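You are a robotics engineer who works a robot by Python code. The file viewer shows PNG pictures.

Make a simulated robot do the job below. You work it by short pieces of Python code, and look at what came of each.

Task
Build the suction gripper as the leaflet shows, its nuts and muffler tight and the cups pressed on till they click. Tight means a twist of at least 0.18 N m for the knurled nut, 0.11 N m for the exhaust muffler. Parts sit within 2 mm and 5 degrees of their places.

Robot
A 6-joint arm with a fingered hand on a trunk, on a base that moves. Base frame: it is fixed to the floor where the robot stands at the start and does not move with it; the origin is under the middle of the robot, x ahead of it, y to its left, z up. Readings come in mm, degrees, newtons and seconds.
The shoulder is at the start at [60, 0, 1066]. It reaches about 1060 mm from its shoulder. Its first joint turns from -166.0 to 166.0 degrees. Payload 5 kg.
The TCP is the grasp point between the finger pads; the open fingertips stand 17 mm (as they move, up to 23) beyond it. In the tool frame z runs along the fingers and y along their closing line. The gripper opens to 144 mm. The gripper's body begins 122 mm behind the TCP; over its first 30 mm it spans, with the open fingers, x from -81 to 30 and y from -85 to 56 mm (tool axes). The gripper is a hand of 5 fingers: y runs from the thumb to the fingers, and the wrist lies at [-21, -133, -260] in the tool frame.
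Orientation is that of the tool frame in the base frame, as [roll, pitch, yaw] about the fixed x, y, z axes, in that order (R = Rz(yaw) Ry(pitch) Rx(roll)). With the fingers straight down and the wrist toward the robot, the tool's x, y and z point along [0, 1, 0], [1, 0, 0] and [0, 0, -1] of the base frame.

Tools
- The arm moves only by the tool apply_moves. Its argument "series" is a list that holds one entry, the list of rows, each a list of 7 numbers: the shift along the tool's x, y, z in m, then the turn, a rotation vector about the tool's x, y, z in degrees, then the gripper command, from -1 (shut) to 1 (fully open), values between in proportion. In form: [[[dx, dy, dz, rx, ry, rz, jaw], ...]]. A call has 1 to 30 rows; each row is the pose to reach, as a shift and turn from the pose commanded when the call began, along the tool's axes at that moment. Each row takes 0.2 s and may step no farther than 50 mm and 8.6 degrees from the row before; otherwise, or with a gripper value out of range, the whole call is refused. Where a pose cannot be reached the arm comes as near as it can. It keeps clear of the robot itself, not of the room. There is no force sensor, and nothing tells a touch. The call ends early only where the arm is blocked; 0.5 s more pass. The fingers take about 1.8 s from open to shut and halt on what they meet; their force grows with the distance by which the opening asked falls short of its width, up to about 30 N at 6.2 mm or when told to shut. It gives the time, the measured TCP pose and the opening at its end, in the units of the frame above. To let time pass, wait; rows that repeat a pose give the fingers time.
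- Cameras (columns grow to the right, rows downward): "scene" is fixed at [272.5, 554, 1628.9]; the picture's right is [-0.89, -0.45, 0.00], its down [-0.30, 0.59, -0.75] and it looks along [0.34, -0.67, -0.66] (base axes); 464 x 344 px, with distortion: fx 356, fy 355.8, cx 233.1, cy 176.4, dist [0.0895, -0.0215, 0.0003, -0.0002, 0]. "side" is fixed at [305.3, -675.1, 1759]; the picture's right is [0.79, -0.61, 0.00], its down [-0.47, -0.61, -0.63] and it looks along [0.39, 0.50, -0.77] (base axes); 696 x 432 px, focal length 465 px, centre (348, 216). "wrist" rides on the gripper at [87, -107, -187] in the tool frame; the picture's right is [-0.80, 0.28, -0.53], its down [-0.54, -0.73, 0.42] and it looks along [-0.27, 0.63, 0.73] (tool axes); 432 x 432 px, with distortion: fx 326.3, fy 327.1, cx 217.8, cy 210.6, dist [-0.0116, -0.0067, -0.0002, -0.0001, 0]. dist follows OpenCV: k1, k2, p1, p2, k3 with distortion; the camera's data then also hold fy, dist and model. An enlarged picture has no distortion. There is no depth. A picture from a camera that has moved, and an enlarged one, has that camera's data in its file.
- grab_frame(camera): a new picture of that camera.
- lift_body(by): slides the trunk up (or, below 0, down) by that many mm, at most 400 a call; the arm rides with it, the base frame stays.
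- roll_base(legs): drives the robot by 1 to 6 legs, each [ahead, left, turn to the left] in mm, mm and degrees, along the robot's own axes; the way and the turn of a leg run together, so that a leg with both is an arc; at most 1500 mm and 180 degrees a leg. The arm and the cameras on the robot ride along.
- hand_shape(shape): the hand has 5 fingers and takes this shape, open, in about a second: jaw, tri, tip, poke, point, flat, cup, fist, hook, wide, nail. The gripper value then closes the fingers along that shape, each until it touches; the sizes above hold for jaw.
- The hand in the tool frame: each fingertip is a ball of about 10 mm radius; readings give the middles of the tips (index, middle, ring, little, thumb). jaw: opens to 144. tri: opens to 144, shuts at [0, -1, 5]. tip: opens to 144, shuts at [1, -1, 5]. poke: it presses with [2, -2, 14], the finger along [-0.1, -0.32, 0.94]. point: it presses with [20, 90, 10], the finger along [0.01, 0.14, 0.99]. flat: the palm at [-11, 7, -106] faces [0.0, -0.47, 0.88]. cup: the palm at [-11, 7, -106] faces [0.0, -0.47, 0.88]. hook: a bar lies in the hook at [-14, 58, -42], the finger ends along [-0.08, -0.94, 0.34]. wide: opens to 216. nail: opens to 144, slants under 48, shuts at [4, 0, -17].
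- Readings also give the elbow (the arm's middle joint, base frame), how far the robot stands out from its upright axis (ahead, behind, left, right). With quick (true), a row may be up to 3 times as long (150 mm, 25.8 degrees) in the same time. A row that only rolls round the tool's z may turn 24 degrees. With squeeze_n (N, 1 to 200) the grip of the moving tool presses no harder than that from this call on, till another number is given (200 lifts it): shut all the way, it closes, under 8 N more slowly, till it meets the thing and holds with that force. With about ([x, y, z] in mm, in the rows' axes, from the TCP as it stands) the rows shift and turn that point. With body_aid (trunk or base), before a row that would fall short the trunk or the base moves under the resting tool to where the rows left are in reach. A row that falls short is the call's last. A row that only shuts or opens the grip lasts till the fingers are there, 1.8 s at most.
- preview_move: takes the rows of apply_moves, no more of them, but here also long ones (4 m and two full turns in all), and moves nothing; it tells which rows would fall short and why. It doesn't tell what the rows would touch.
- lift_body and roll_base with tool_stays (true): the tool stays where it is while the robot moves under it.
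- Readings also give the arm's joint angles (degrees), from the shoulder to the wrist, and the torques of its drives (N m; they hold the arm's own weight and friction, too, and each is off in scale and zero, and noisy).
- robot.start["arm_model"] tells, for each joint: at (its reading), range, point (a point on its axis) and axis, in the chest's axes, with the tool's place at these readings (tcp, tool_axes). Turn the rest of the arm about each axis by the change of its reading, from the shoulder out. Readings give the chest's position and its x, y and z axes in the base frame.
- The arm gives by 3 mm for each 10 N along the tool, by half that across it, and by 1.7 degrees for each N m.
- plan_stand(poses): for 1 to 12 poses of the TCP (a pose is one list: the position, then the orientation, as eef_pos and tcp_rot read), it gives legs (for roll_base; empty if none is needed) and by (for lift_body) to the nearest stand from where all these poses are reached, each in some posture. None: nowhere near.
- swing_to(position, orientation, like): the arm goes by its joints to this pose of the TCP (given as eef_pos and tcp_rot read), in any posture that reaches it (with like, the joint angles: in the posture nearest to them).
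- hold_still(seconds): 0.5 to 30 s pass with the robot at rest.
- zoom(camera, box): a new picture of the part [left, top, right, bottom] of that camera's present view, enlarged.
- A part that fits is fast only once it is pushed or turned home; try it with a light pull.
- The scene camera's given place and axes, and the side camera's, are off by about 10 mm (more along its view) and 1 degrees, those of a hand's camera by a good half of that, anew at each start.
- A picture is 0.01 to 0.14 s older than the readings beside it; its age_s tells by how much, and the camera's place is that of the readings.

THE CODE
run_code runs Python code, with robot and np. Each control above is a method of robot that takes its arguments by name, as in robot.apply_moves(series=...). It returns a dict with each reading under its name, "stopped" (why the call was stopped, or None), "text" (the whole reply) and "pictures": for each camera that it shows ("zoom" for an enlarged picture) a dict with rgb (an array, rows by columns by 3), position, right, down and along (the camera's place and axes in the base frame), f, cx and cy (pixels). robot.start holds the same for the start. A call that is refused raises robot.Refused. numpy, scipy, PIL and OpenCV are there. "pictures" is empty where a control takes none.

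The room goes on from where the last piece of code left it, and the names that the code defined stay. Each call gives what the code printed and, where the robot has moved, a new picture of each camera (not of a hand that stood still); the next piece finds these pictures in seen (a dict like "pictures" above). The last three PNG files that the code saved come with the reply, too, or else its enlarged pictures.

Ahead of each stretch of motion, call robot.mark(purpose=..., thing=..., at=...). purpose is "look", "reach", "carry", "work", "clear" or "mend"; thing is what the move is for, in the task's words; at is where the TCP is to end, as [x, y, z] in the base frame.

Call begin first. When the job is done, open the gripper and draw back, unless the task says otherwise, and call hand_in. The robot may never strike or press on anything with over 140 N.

Request:
begin()

```text
The code runs in /workdir/runs/start0.
time: 0.0
eef_pos: [234.0, -395.5, 1119.4]
tcp_rot: [-180.0, 0.0, 89.9]
finger_gap: 143.7
shape: jaw
fingertips: [[9.2, 80.6, 4.5], [-16.3, 81.8, 5.6], [-38.9, 83.4, -0.3], [-60.5, 79.8, -26.4], [0.0, -83.2, 2.9]]
joint angles: [84.3, -4.9, 0.0, 106.2, 10.1, 92.8, -120.1]
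joint torques: [-0.51, -17.46, 0.14, -16.67, 2.64, 1.15, -0.02]
elbow: [56.5, -10.4, 1421.5]
trunk travel left (down, up): [-475.0, 115.0]
robot x, y, heading: [0.5, 1.5, -0.1]
stands out: [342.0, 319.0, 319.0, 485.0]
chest position: [-2.0, -1.4, 1065.5]
chest axes: [[1.0, 0.0, 0.0002], [0.0, 1.0, 0.0005], [-0.0002, -0.0005, 1.0]]
at 0 s; pictures: scene, wrist, side
```

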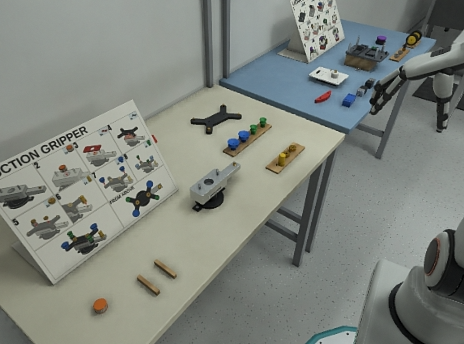

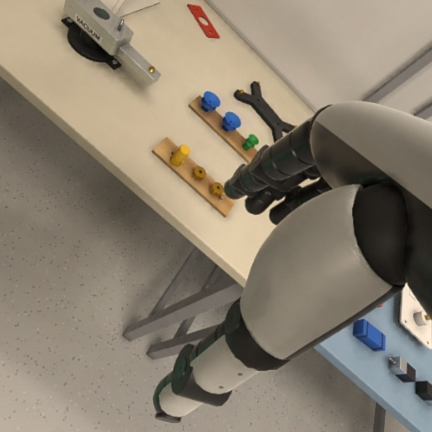

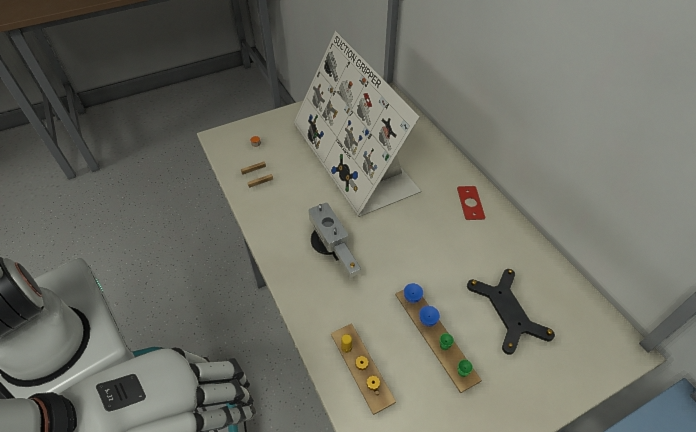

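```python
from PIL import Image
import json
print({k:v for k,v in robot.start.items() if k not in ('pictures',)})
def sv(r,name,key='zoom'):
    Image.fromarray(r['pictures'][key]['rgb']).save(name)
r=robot.zoom(camera='scene',box=[0,95,185,285]); sv(r,'a.png'); print(r['text']); print({k:v for k,v in r['pictures']['zoom'].items() if k!='rgb'}, r['pictures']['zoom']['rgb'].shape)
r=robot.zoom(camera='side',box=[285,25,425,220]); sv(r,'b.png')
```

```text
{'stopped': None, 'text': 'time: 0.0\neef_pos: [234.0, -395.5, 1119.4]\ntcp_rot: [-180.0, 0.0, 89.9]\nfinger_gap: 143.7\nshape: jaw\nfingertips: [[9.2, 80.6, 4.5], [-16.3, 81.8, 5.6], [-38.9, 83.4, -0.3], [-60.5, 79.8, -26.4], [0.0, -83.2, 2.9]]\njoint angles: [84.3, -4.9, 0.0, 106.2, 10.1, 92.8, -120.1]\njoint torques: [-0.51, -17.46, 0.14, -16.67, 2.64, 1.15, -0.02]\nelbow: [56.5, -10.4, 1421.5]\ntrunk travel left (down, up): [-475.0, 115.0]\nrobot x, y, heading: [0.5, 1.5, -0.1]\nstands out: [342.0, 319.0, 319.0, 485.0]\nchest position: [-2.0, -1.4, 1065.5]\nchest axes: [[1.0, 0.0, 0.0002], [0.0, 1.0, 0.0005], [-0.0002, -0.0005, 1.0]]', 'time': 0.0, 'eef_pos': [234.0, -395.5, 1119.4], 'tcp_rot': [-180.0, 0.0, 89.9], 'finger_gap': 143.7, 'shape': 'jaw', 'fingertips': [[9.2, 80.6, 4.5], [-16.3, 81.8, 5.6], [-38.9, 83.4, -0.3], [-60.5, 79.8, -26.4], [0.0, -83.2, 2.9]], 'joint angles': [84.3, -4.9, 0.0, 106.2, 10.1, 92.8, -120.1], 'joint torques': [-0.51, -17.46, 0.14, -16.67, 2.64, 1.15, -0.02], 'elbow': [56.5, -10.4, 1421.5], 'trunk travel left (down, up)': [-475.0, 115.0], 'robot x, y, heading': [0.5, 1.5, -0.1], 'stands out': [342.0, 319.0, 319.0, 485.0], 'chest position': [-2.0, -1.4, 1065.5], 'chest axes': [[1.0, 0.0, 0.0002], [0.0, 1.0, 0.0005], [-0.0002, -0.0005, 1.0]], 'arm_model': {'at': [84.35, -4.94, 0.0, 106.19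, 10.12, 92.76, -120.05], 'range': [[-164.0, 164.0], [-84.0, 118.0], [0.0, 0.0], [2.0, 147.0], [-164.0, 164.0], [-164.0, 164.0], [-172.0, 172.0]], 'point': [[60.1, 0.5, -171.4], [60.2, 0.6, 0.2], [59.3, 9.7, 106.0], [61.1, -7.7, 356.0], [74.5, -143.5, 368.9], [101.4, -415.8, 314.6], [143.5, -415.8, 258.7]], 'axis': [[-0.0002, -0.0005, -1.0], [0.9951, 0.0985, -0.0002], [0.0, 0.0, 0.0], [0.9951, 0.0985, -0.0002], [0.0965, -0.9761, -0.1946], [0.8996, -0.4337, 0.0517], [0.6017, -0.0005, -0.7988]], 'slides': [False, False, False, False, False, False, False], 'tcp': [234.7, -394.6, 54.3], 'tool_axes': [[0.0001, 1.0, -0.0005], [1.0, -0.0001, -0.0002], [-0.0002, -0.0005, -1.0]]}}
1.85 times; it has an f, cx and cy of its own
{'position': array([ 272.5,  554. , 1628.9]), 'right': array([-0.8938, -0.4484,  0.    ]), 'down': array([-0.2975,  0.5931, -0.7482]), 'along': array([ 0.3355, -0.6687, -0.6635]), 'f': 656.9, 'cx': 428.5, 'cy': 149.3, 'age_s': 0.046} (348, 464, 3)
at 0 s; pictures: a.png, b.png
```

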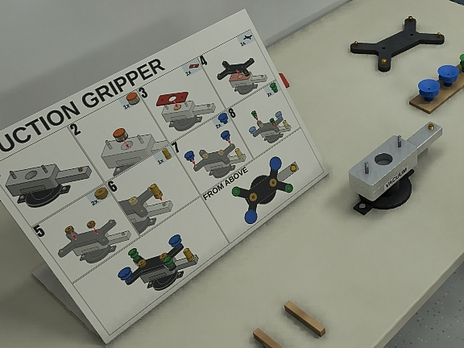

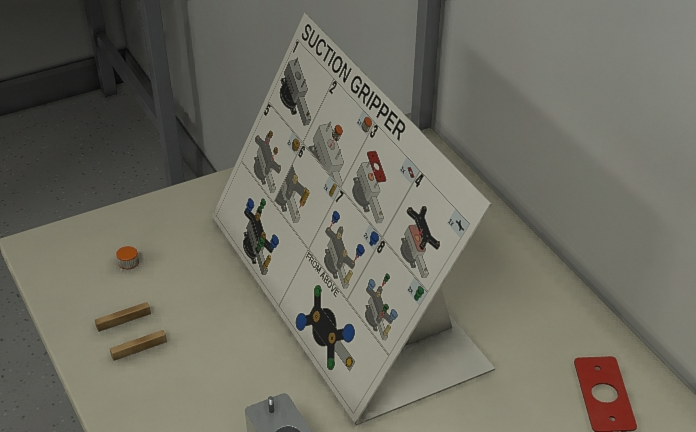

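```python
def zm(cam,box,name=None,scale=2):
    r=robot.zoom(camera=cam,box=box)
    p=r['pictures']['zoom']
    if name:
        im=Image.fromarray(p['rgb']); im=im.resize((im.width*scale,im.height*scale),Image.LANCZOS); im.save(name)
    return p
zm('scene',[0,150,80,210],'a.png')
zm('scene',[70,110,150,170],'b.png')
zm('scene',[15,185,95,245],'c.png')
```

```text
at 0 s; pictures: a.png, b.png, c.png
```

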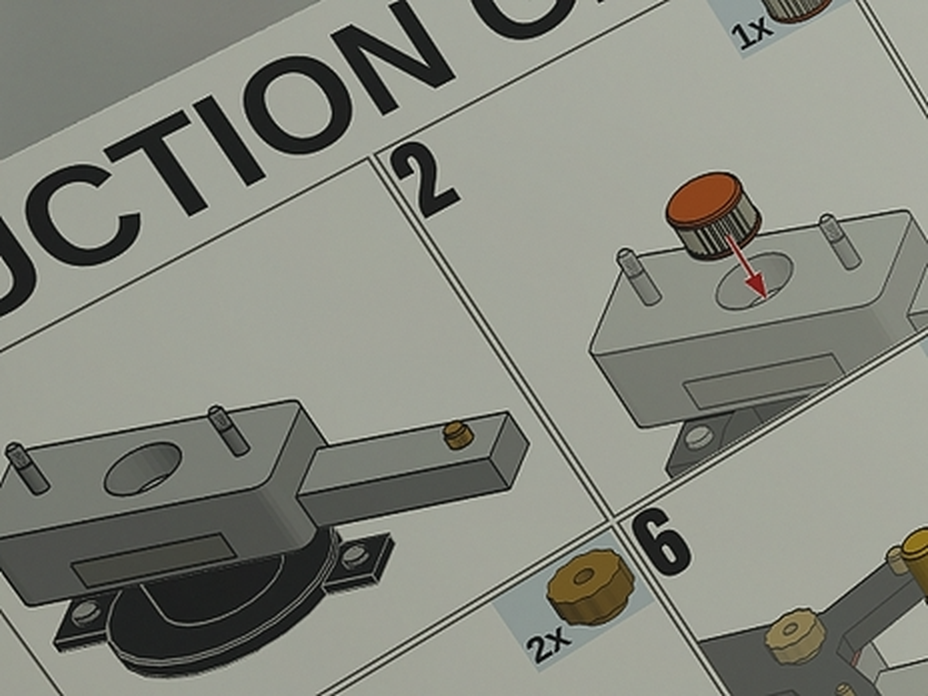

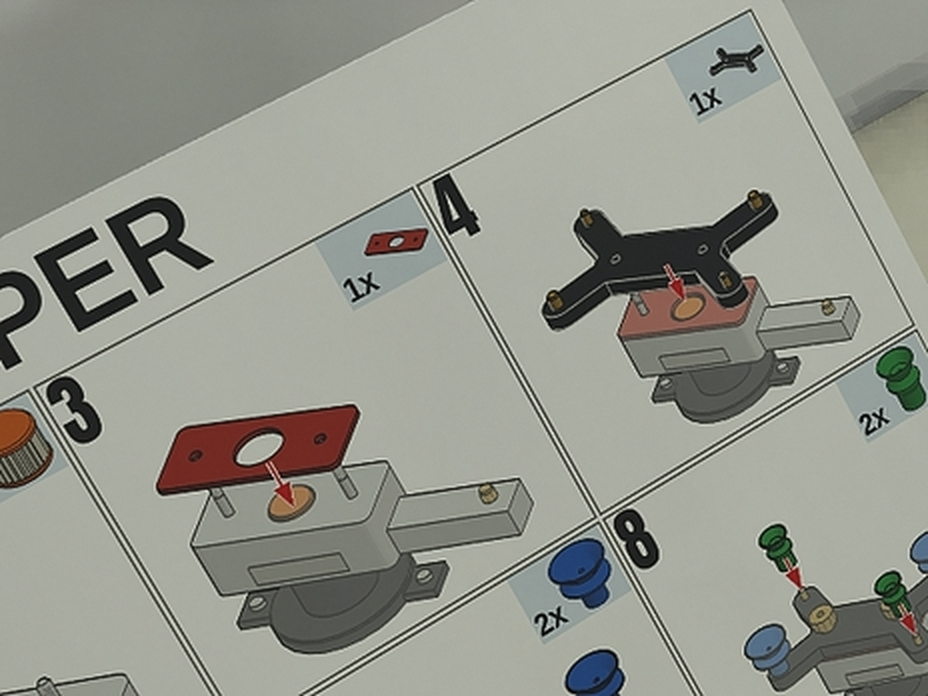

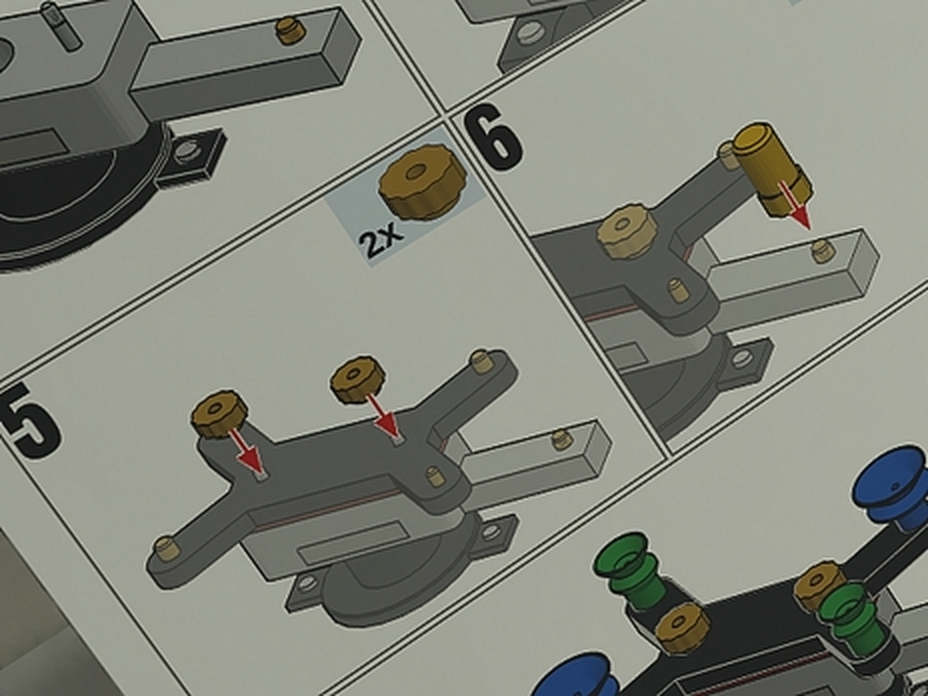

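```python
zm('scene',[88,145,166,203],'a.png')
zm('scene',[100,172,178,230],'b.png')
zm('scene',[45,210,123,268],'c.png')
```

```text
at 0 s; pictures: a.png, b.png, c.png
```

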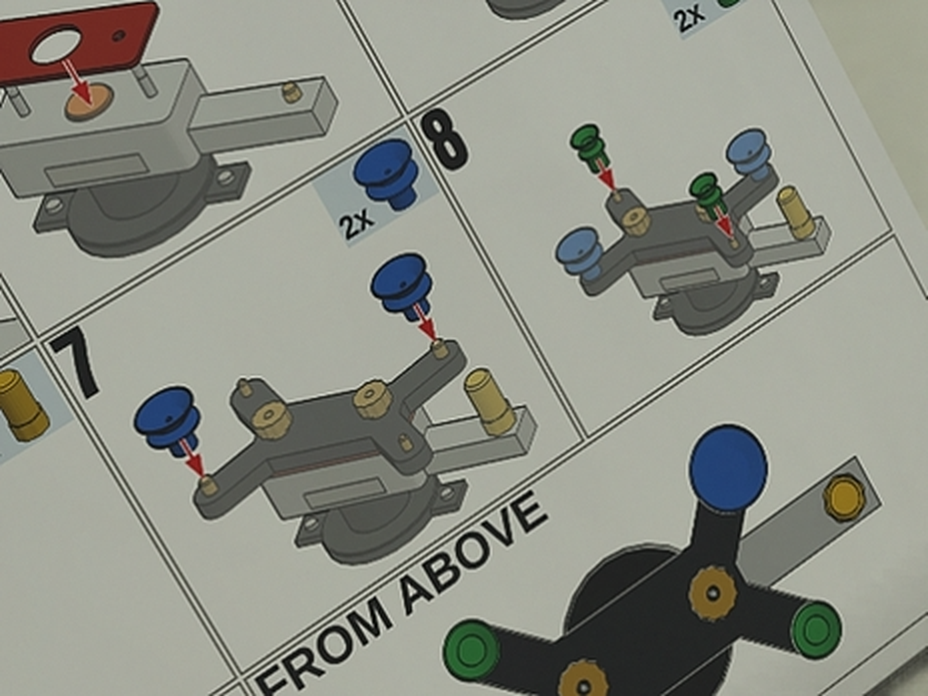

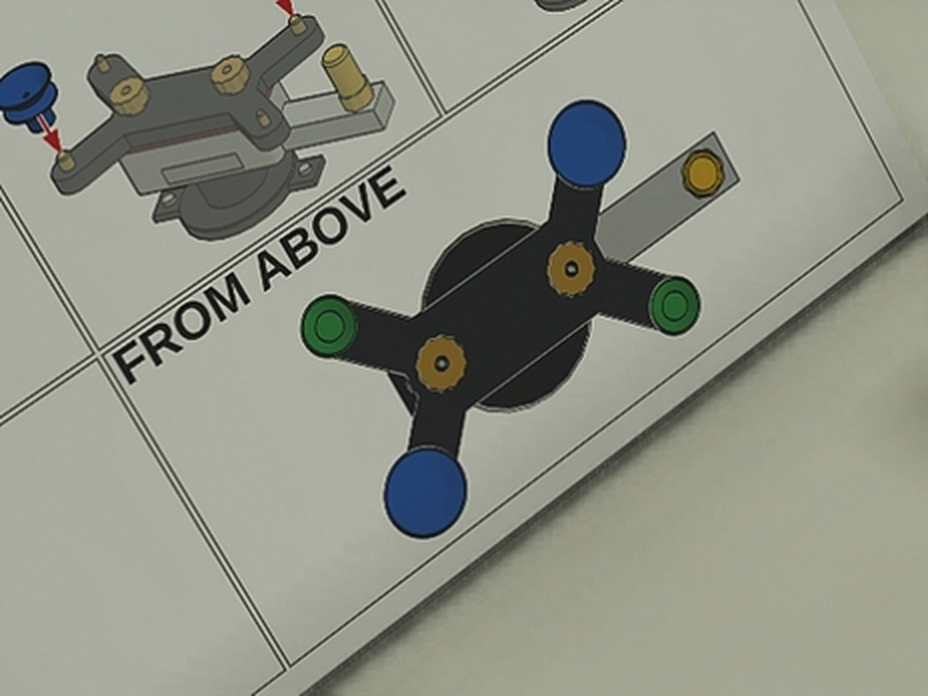

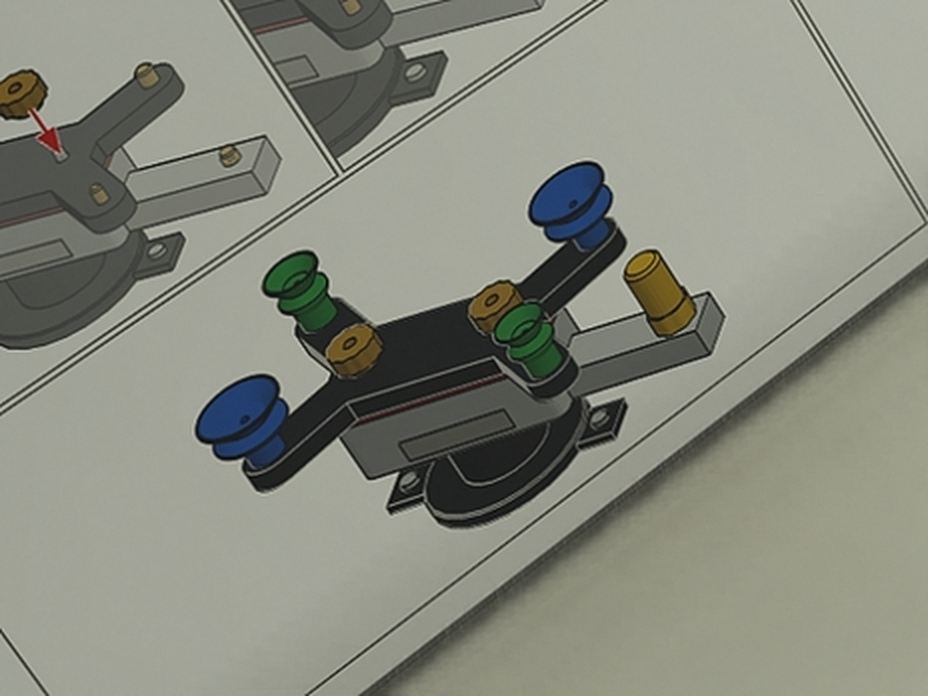

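```python
P={}
P['side_body']=zm('side',[280,195,400,285],'a.png')
P['side_racks']=zm('side',[310,310,430,420],'b.png')
P['side_cups']=zm('side',[375,275,505,400],'c.png')
for k,p in P.items(): print(k,p['f'],p['cx'],p['cy'],p['rgb'].shape)
```

```text
side_body 2231.9 386.4 100.8 (432, 696, 3)
side_racks 1826.1 261.6 -369.2 (432, 696, 3)
side_cups 1607.0 30.0 -203.9 (432, 696, 3)
at 0 s; pictures: a.png, b.png, c.png
```

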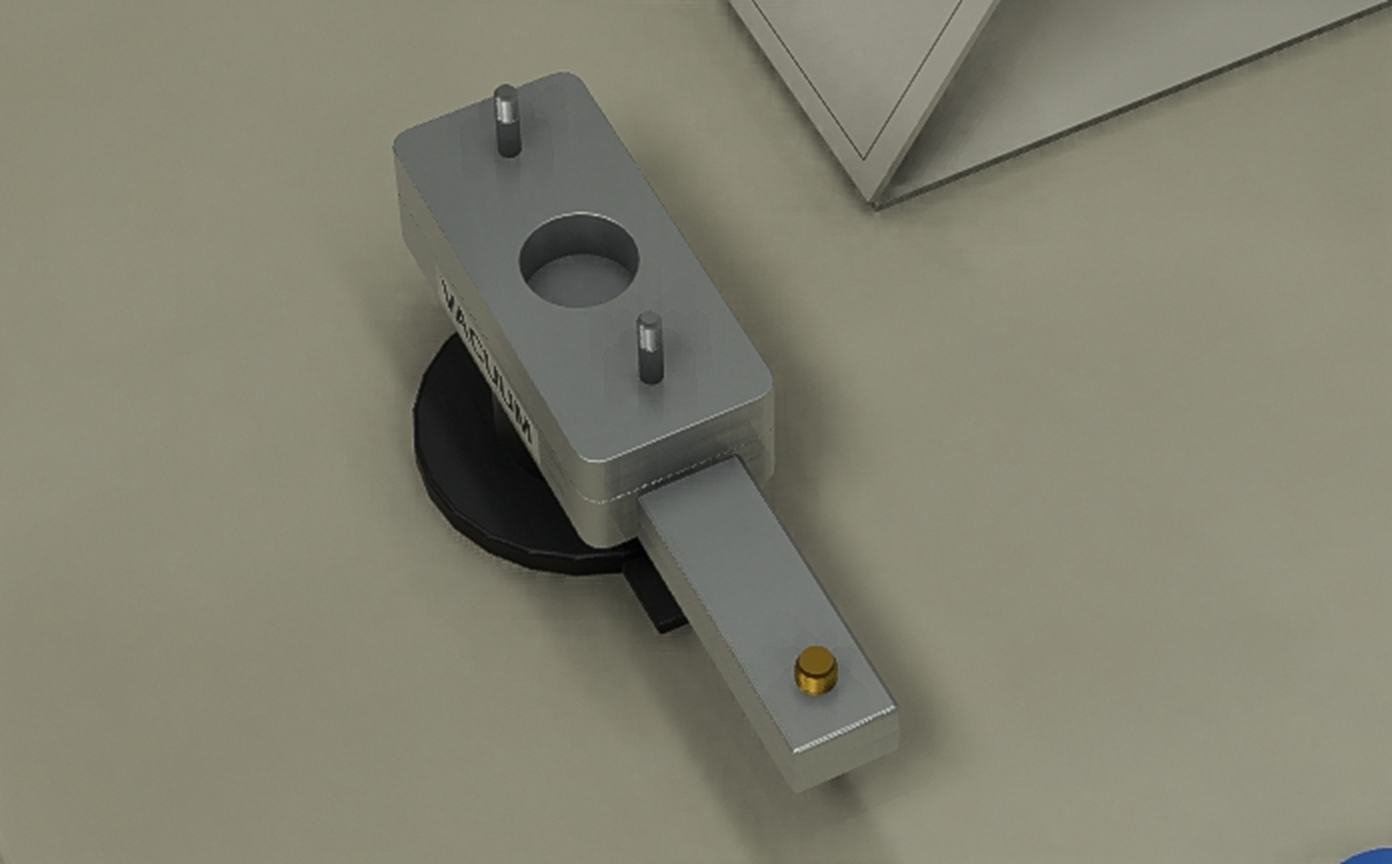

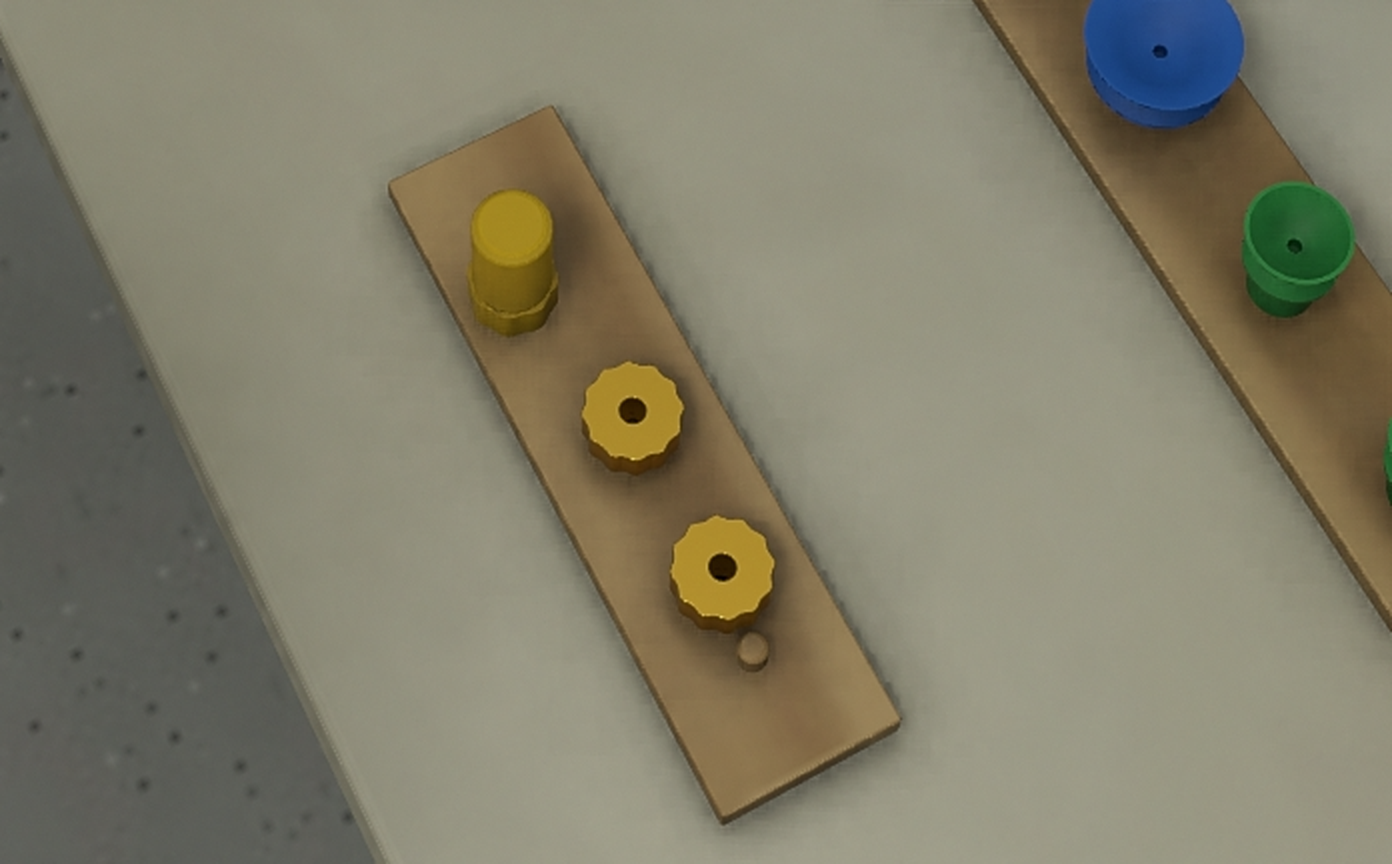

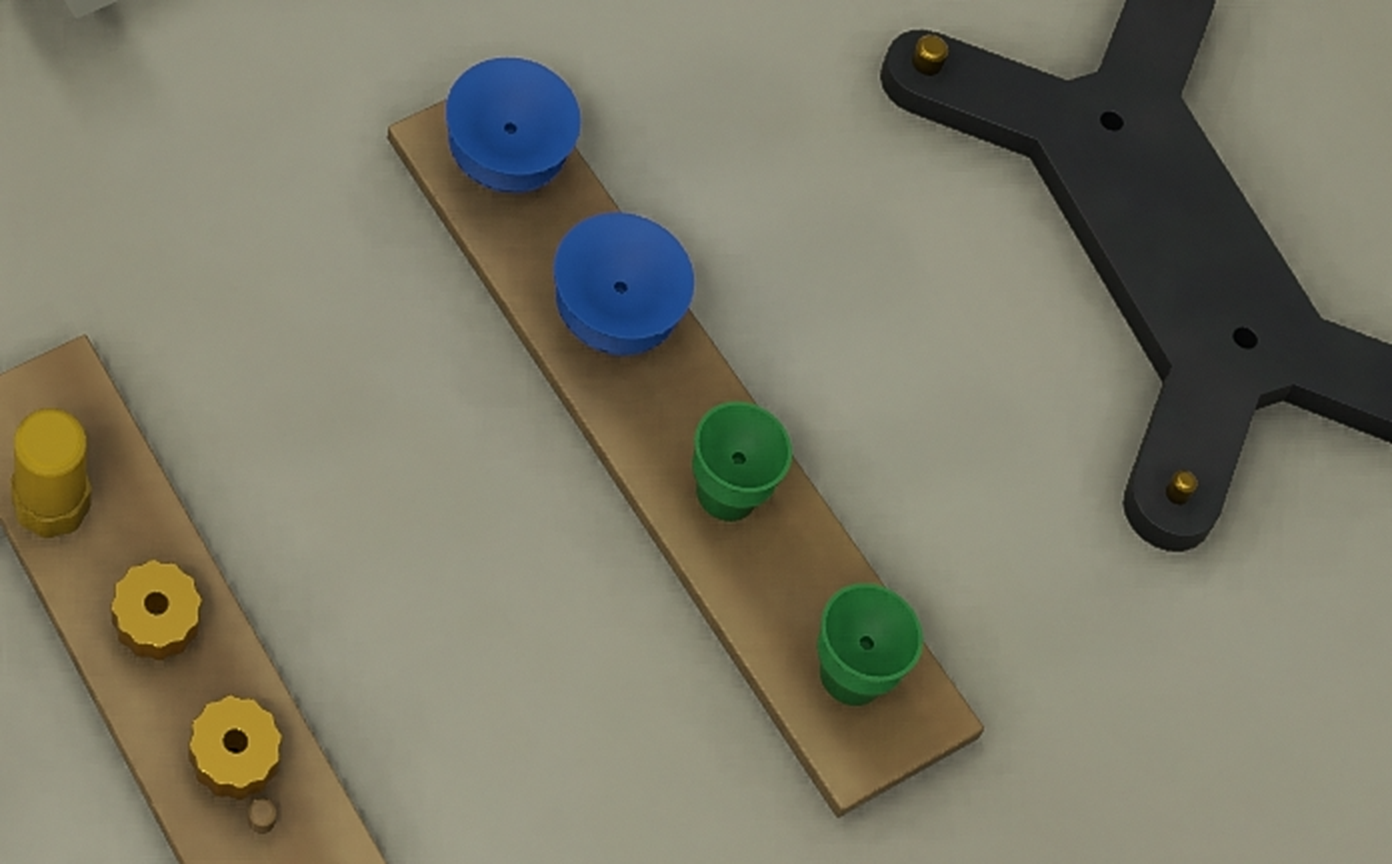

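```python
P['side_frame']=zm('side',[450,260,570,360],'a.png')
P['side_gasket']=zm('side',[412,165,528,237],'b.png')
P['side_filter']=zm('side',[200,122,316,194],'c.png')
for k,p in P.items(): print(k,p['f'],p['cx'],p['cy'],p['rgb'].shape)
```

```text
side_body 2231.9 386.4 100.8 (432, 696, 3)
side_racks 1826.1 261.6 -369.2 (432, 696, 3)
side_cups 1607.0 30.0 -203.9 (432, 696, 3)
side_frame 2008.7 -351.8 -190.1 (432, 696, 3)
side_gasket 2789.8 -384.0 306.0 (432, 696, 3)
side_filter 2789.8 888.0 564.0 (432, 696, 3)
at 0 s; pictures: a.png, b.png, c.png
```

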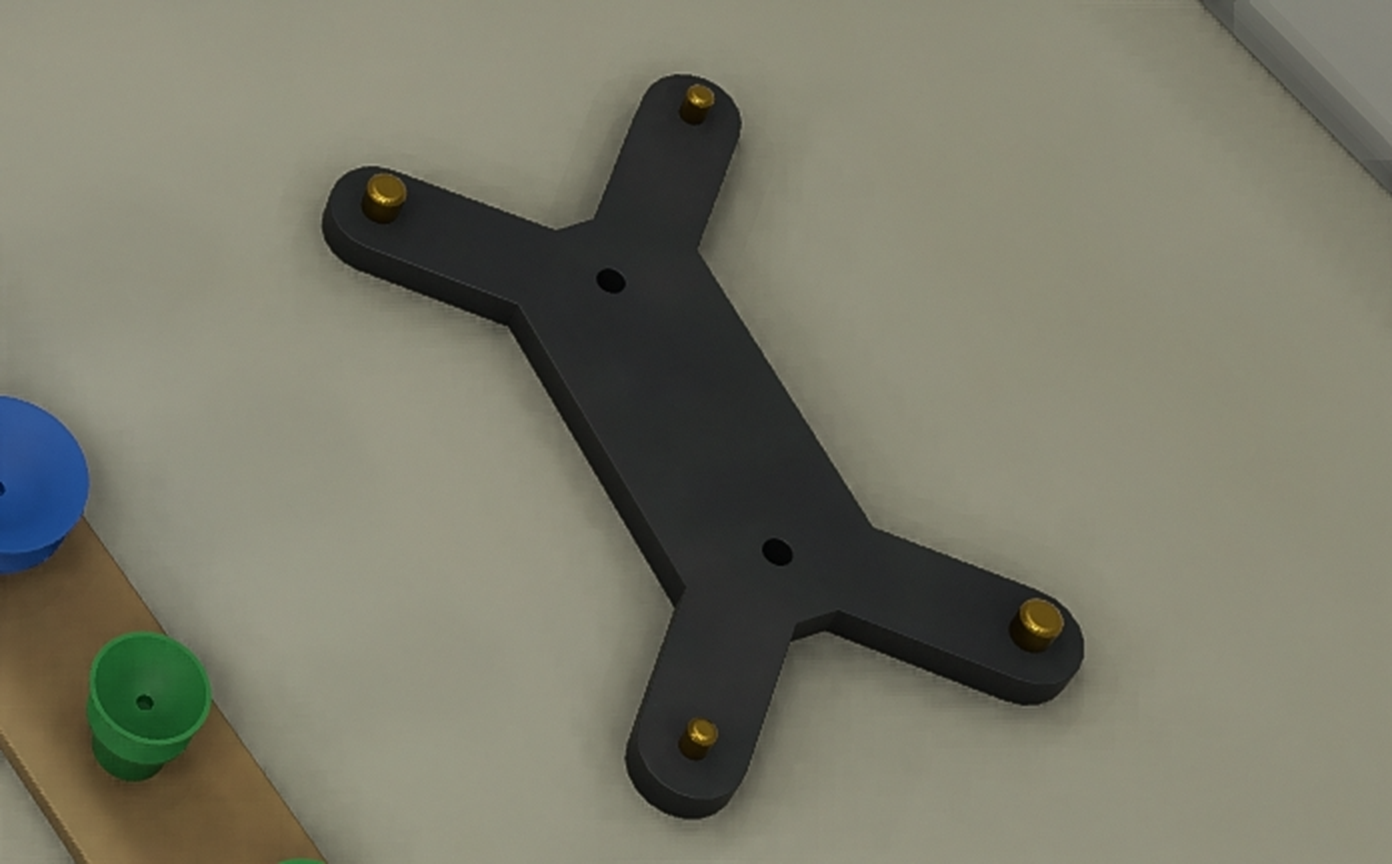

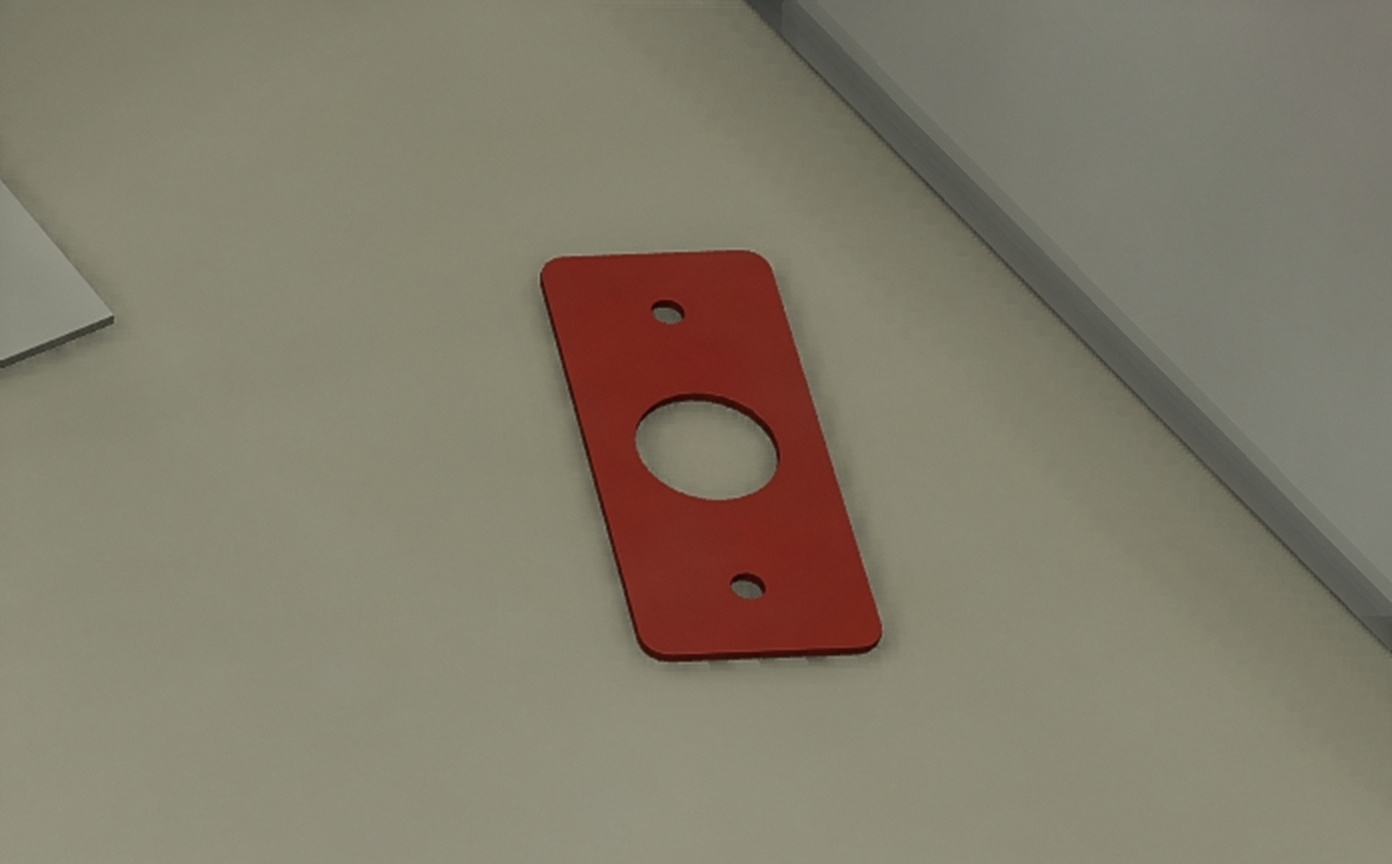

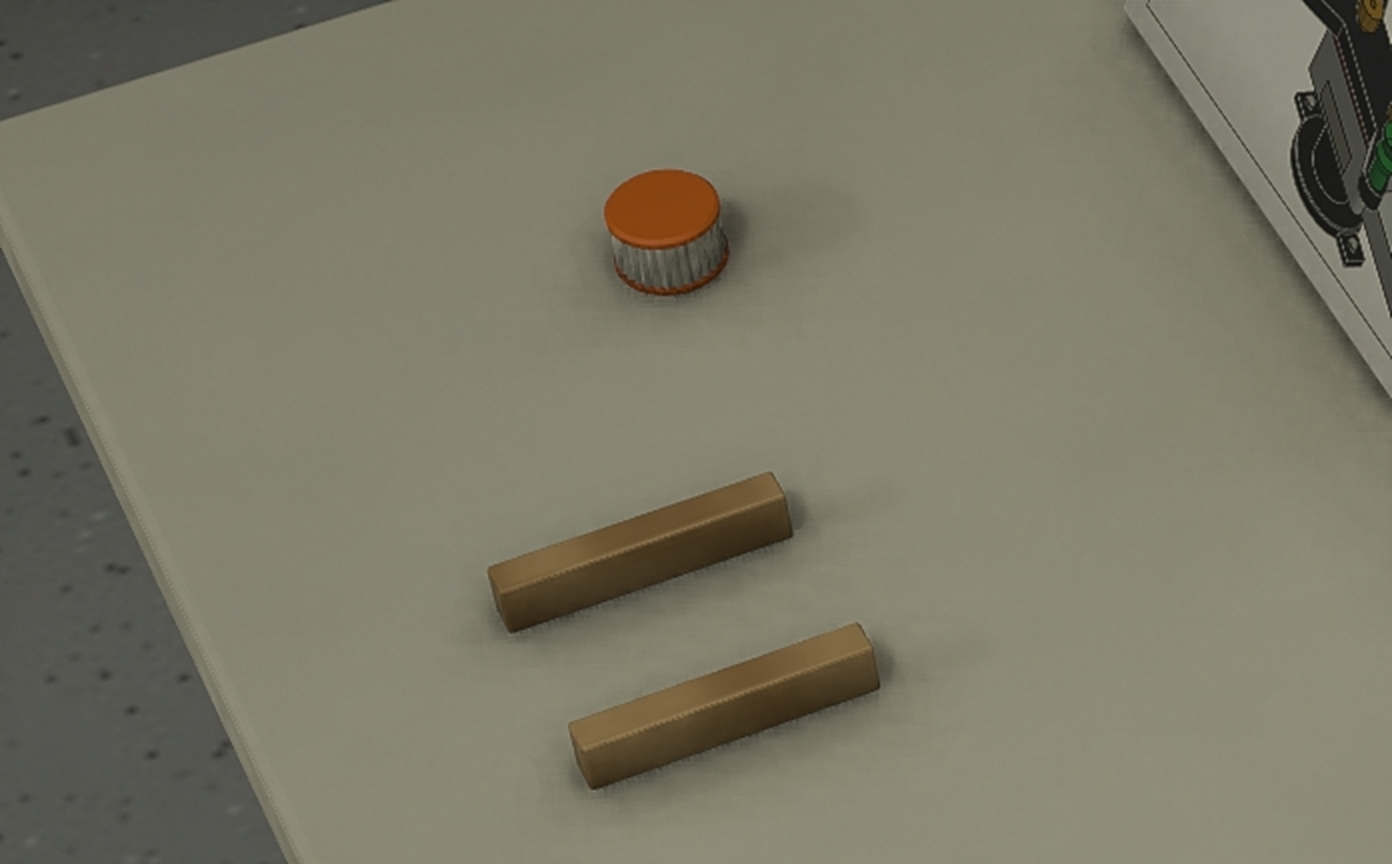

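```python
P['scene_body']=zm('scene',[177,157,255,215],'a.png')
P['scene_racks']=zm('scene',[248,128,326,186],'b.png')
P['scene_cups']=zm('scene',[208,107,286,165],'c.png')
```

```text
at 0 s; pictures: a.png, b.png, c.png
```

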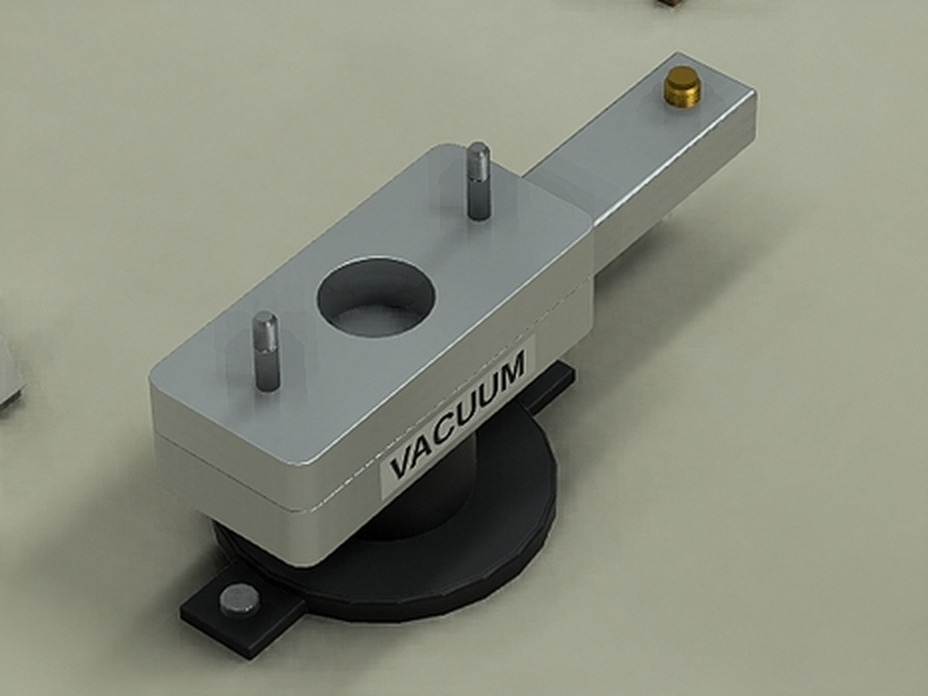

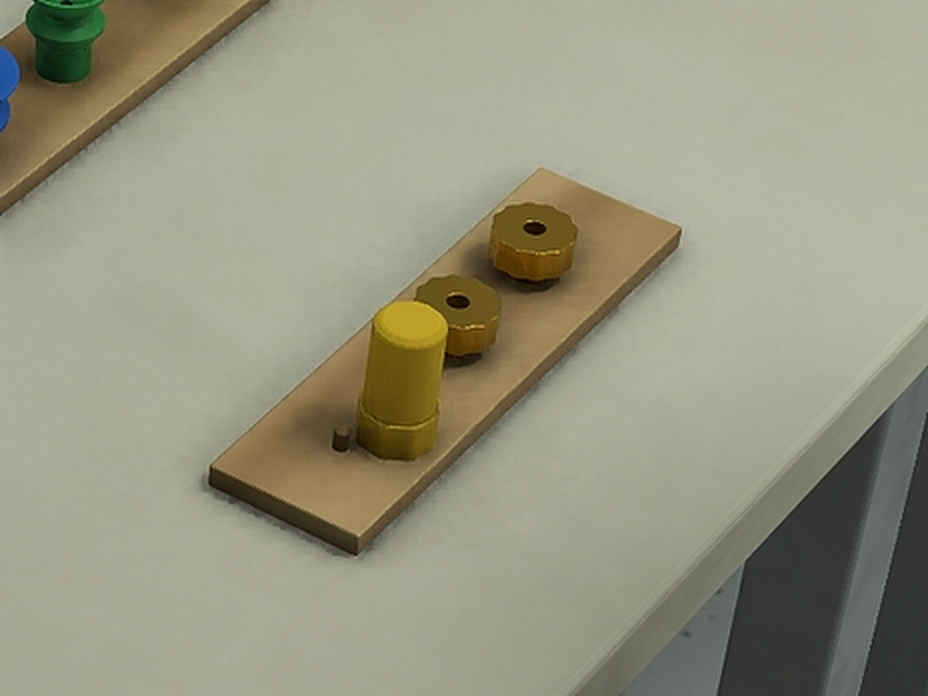

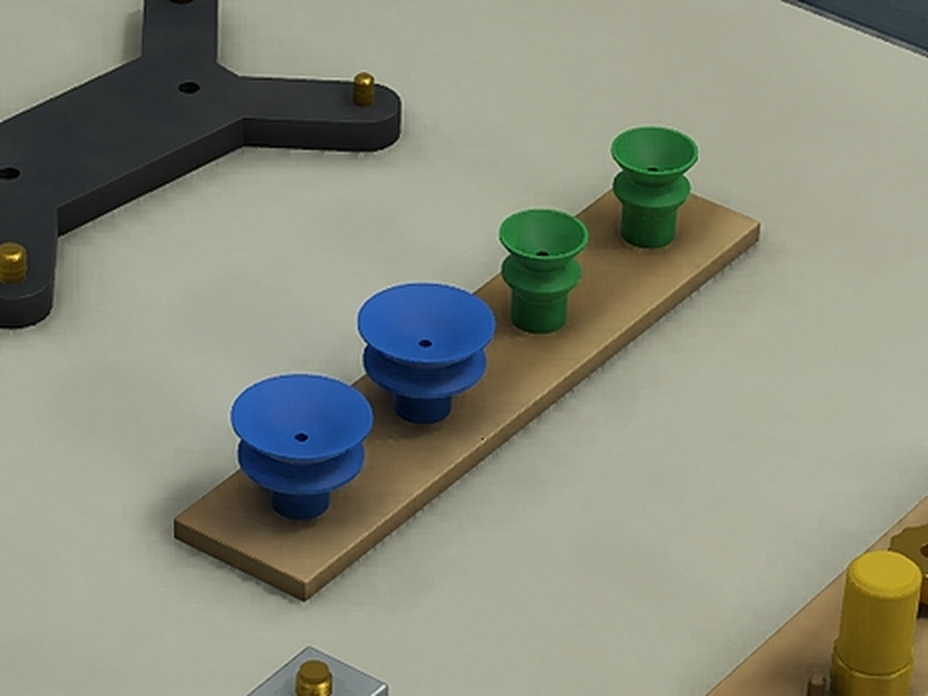

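```python
P['scene_frame']=zm('scene',[178,92,256,150],'a.png')
P['scene_filter']=zm('scene',[65,275,143,333],'b.png')
P['scene_sticks']=zm('scene',[118,248,196,306],'c.png')
```

```text
at 0 s; pictures: a.png, b.png, c.png
```

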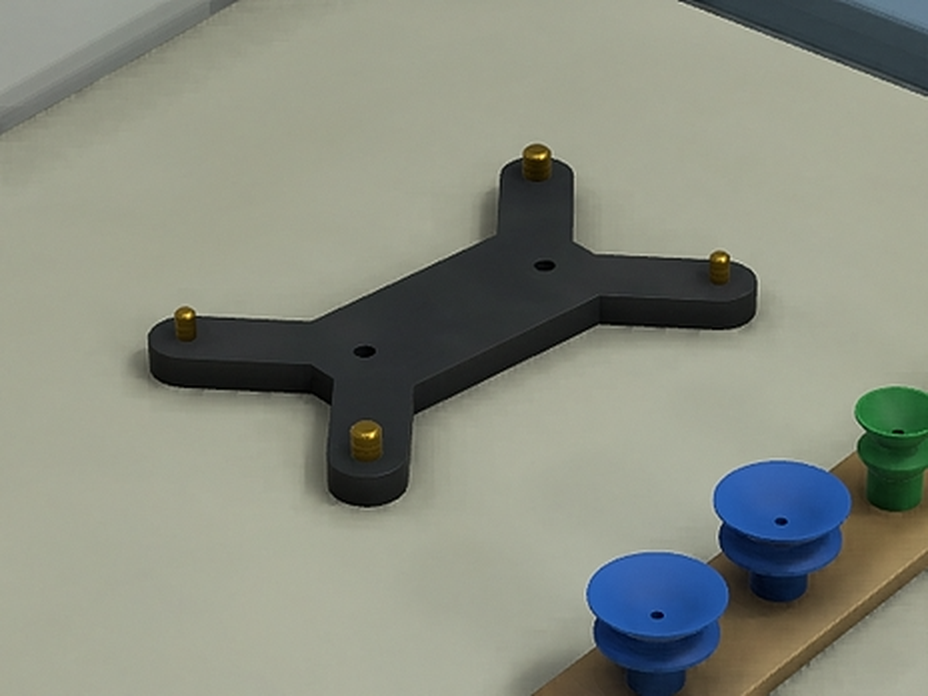

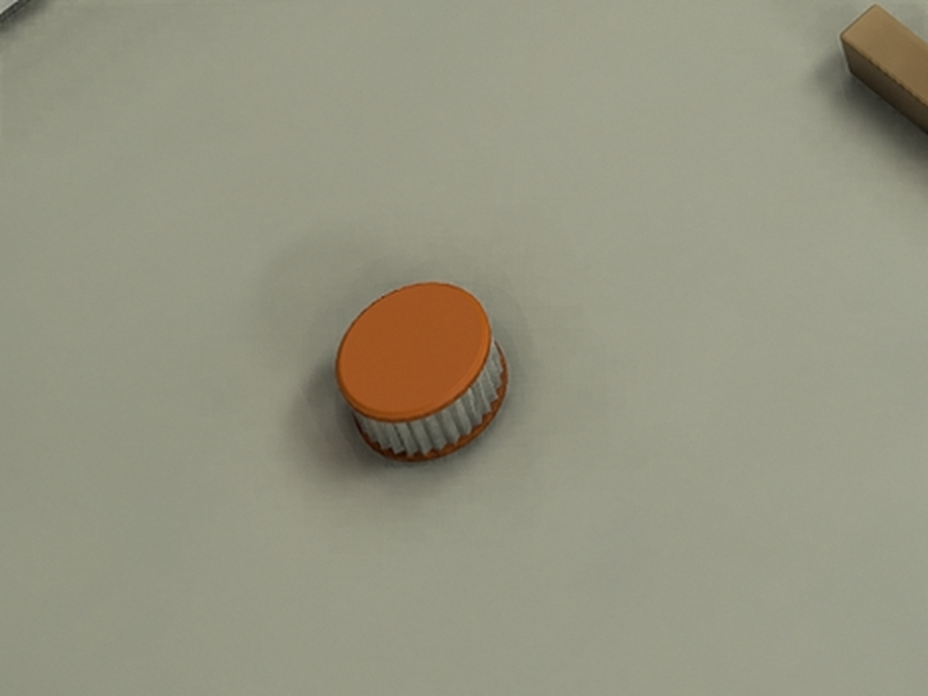

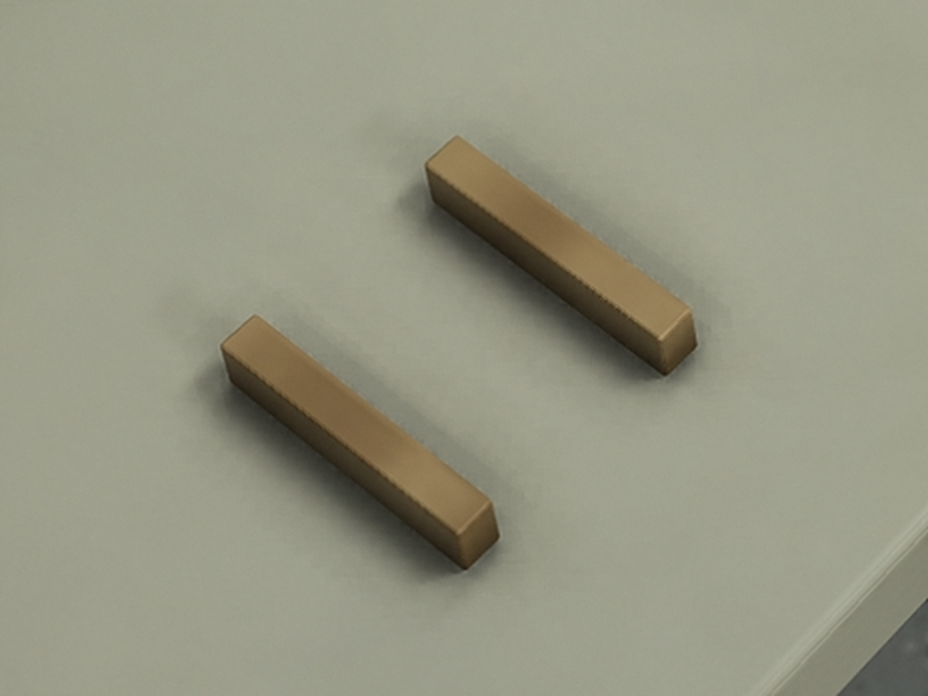

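```python
P['w0_body']=zm('wrist',[55,0,165,110],'a.png')
P['w0_racks']=zm('wrist',[145,115,255,225],'b.png')
P['w0_cups']=zm('wrist',[180,70,290,180],'c.png')
P['w0_gasket']=zm('wrist',[165,0,240,75],'d.png')
for k in ['w0_body','w0_racks','w0_cups','w0_gasket']: print({a:b for a,b in P[k].items() if a!='rgb'})
```

```text
{'position': array([ 126.4, -310.3, 1306.1]), 'right': array([ 0.2851, -0.7966,  0.5331]), 'down': array([-0.7258, -0.5427, -0.4227]), 'along': array([ 0.626 , -0.2664, -0.7329]), 'f': 1261.1, 'cx': 635.9, 'cy': 820.3, 'age_s': 0.031}
{'position': array([ 126.4, -310.3, 1306.1]), 'right': array([ 0.2851, -0.7966,  0.5331]), 'down': array([-0.7258, -0.5427, -0.4227]), 'along': array([ 0.626 , -0.2664, -0.7329]), 'f': 1280.2, 'cx': 285.9, 'cy': 375.0, 'age_s': 0.031}
{'position': array([ 126.4, -310.3, 1306.1]), 'right': array([ 0.2851, -0.7966,  0.5331]), 'down': array([-0.7258, -0.5427, -0.4227]), 'along': array([ 0.626 , -0.2664, -0.7329]), 'f': 1278.3, 'cx': 148.2, 'cy': 551.1, 'age_s': 0.031}
{'position': array([ 126.4, -310.3, 1306.1]), 'right': array([ 0.2851, -0.7966,  0.5331]), 'down': array([-0.7258, -0.5427, -0.4227]), 'along': array([ 0.626 , -0.2664, -0.7329]), 'f': 1859.0, 'cx': 303.6, 'cy': 1203.9, 'age_s': 0.031}
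at 0 s; pictures: b.png, c.png, d.png
```

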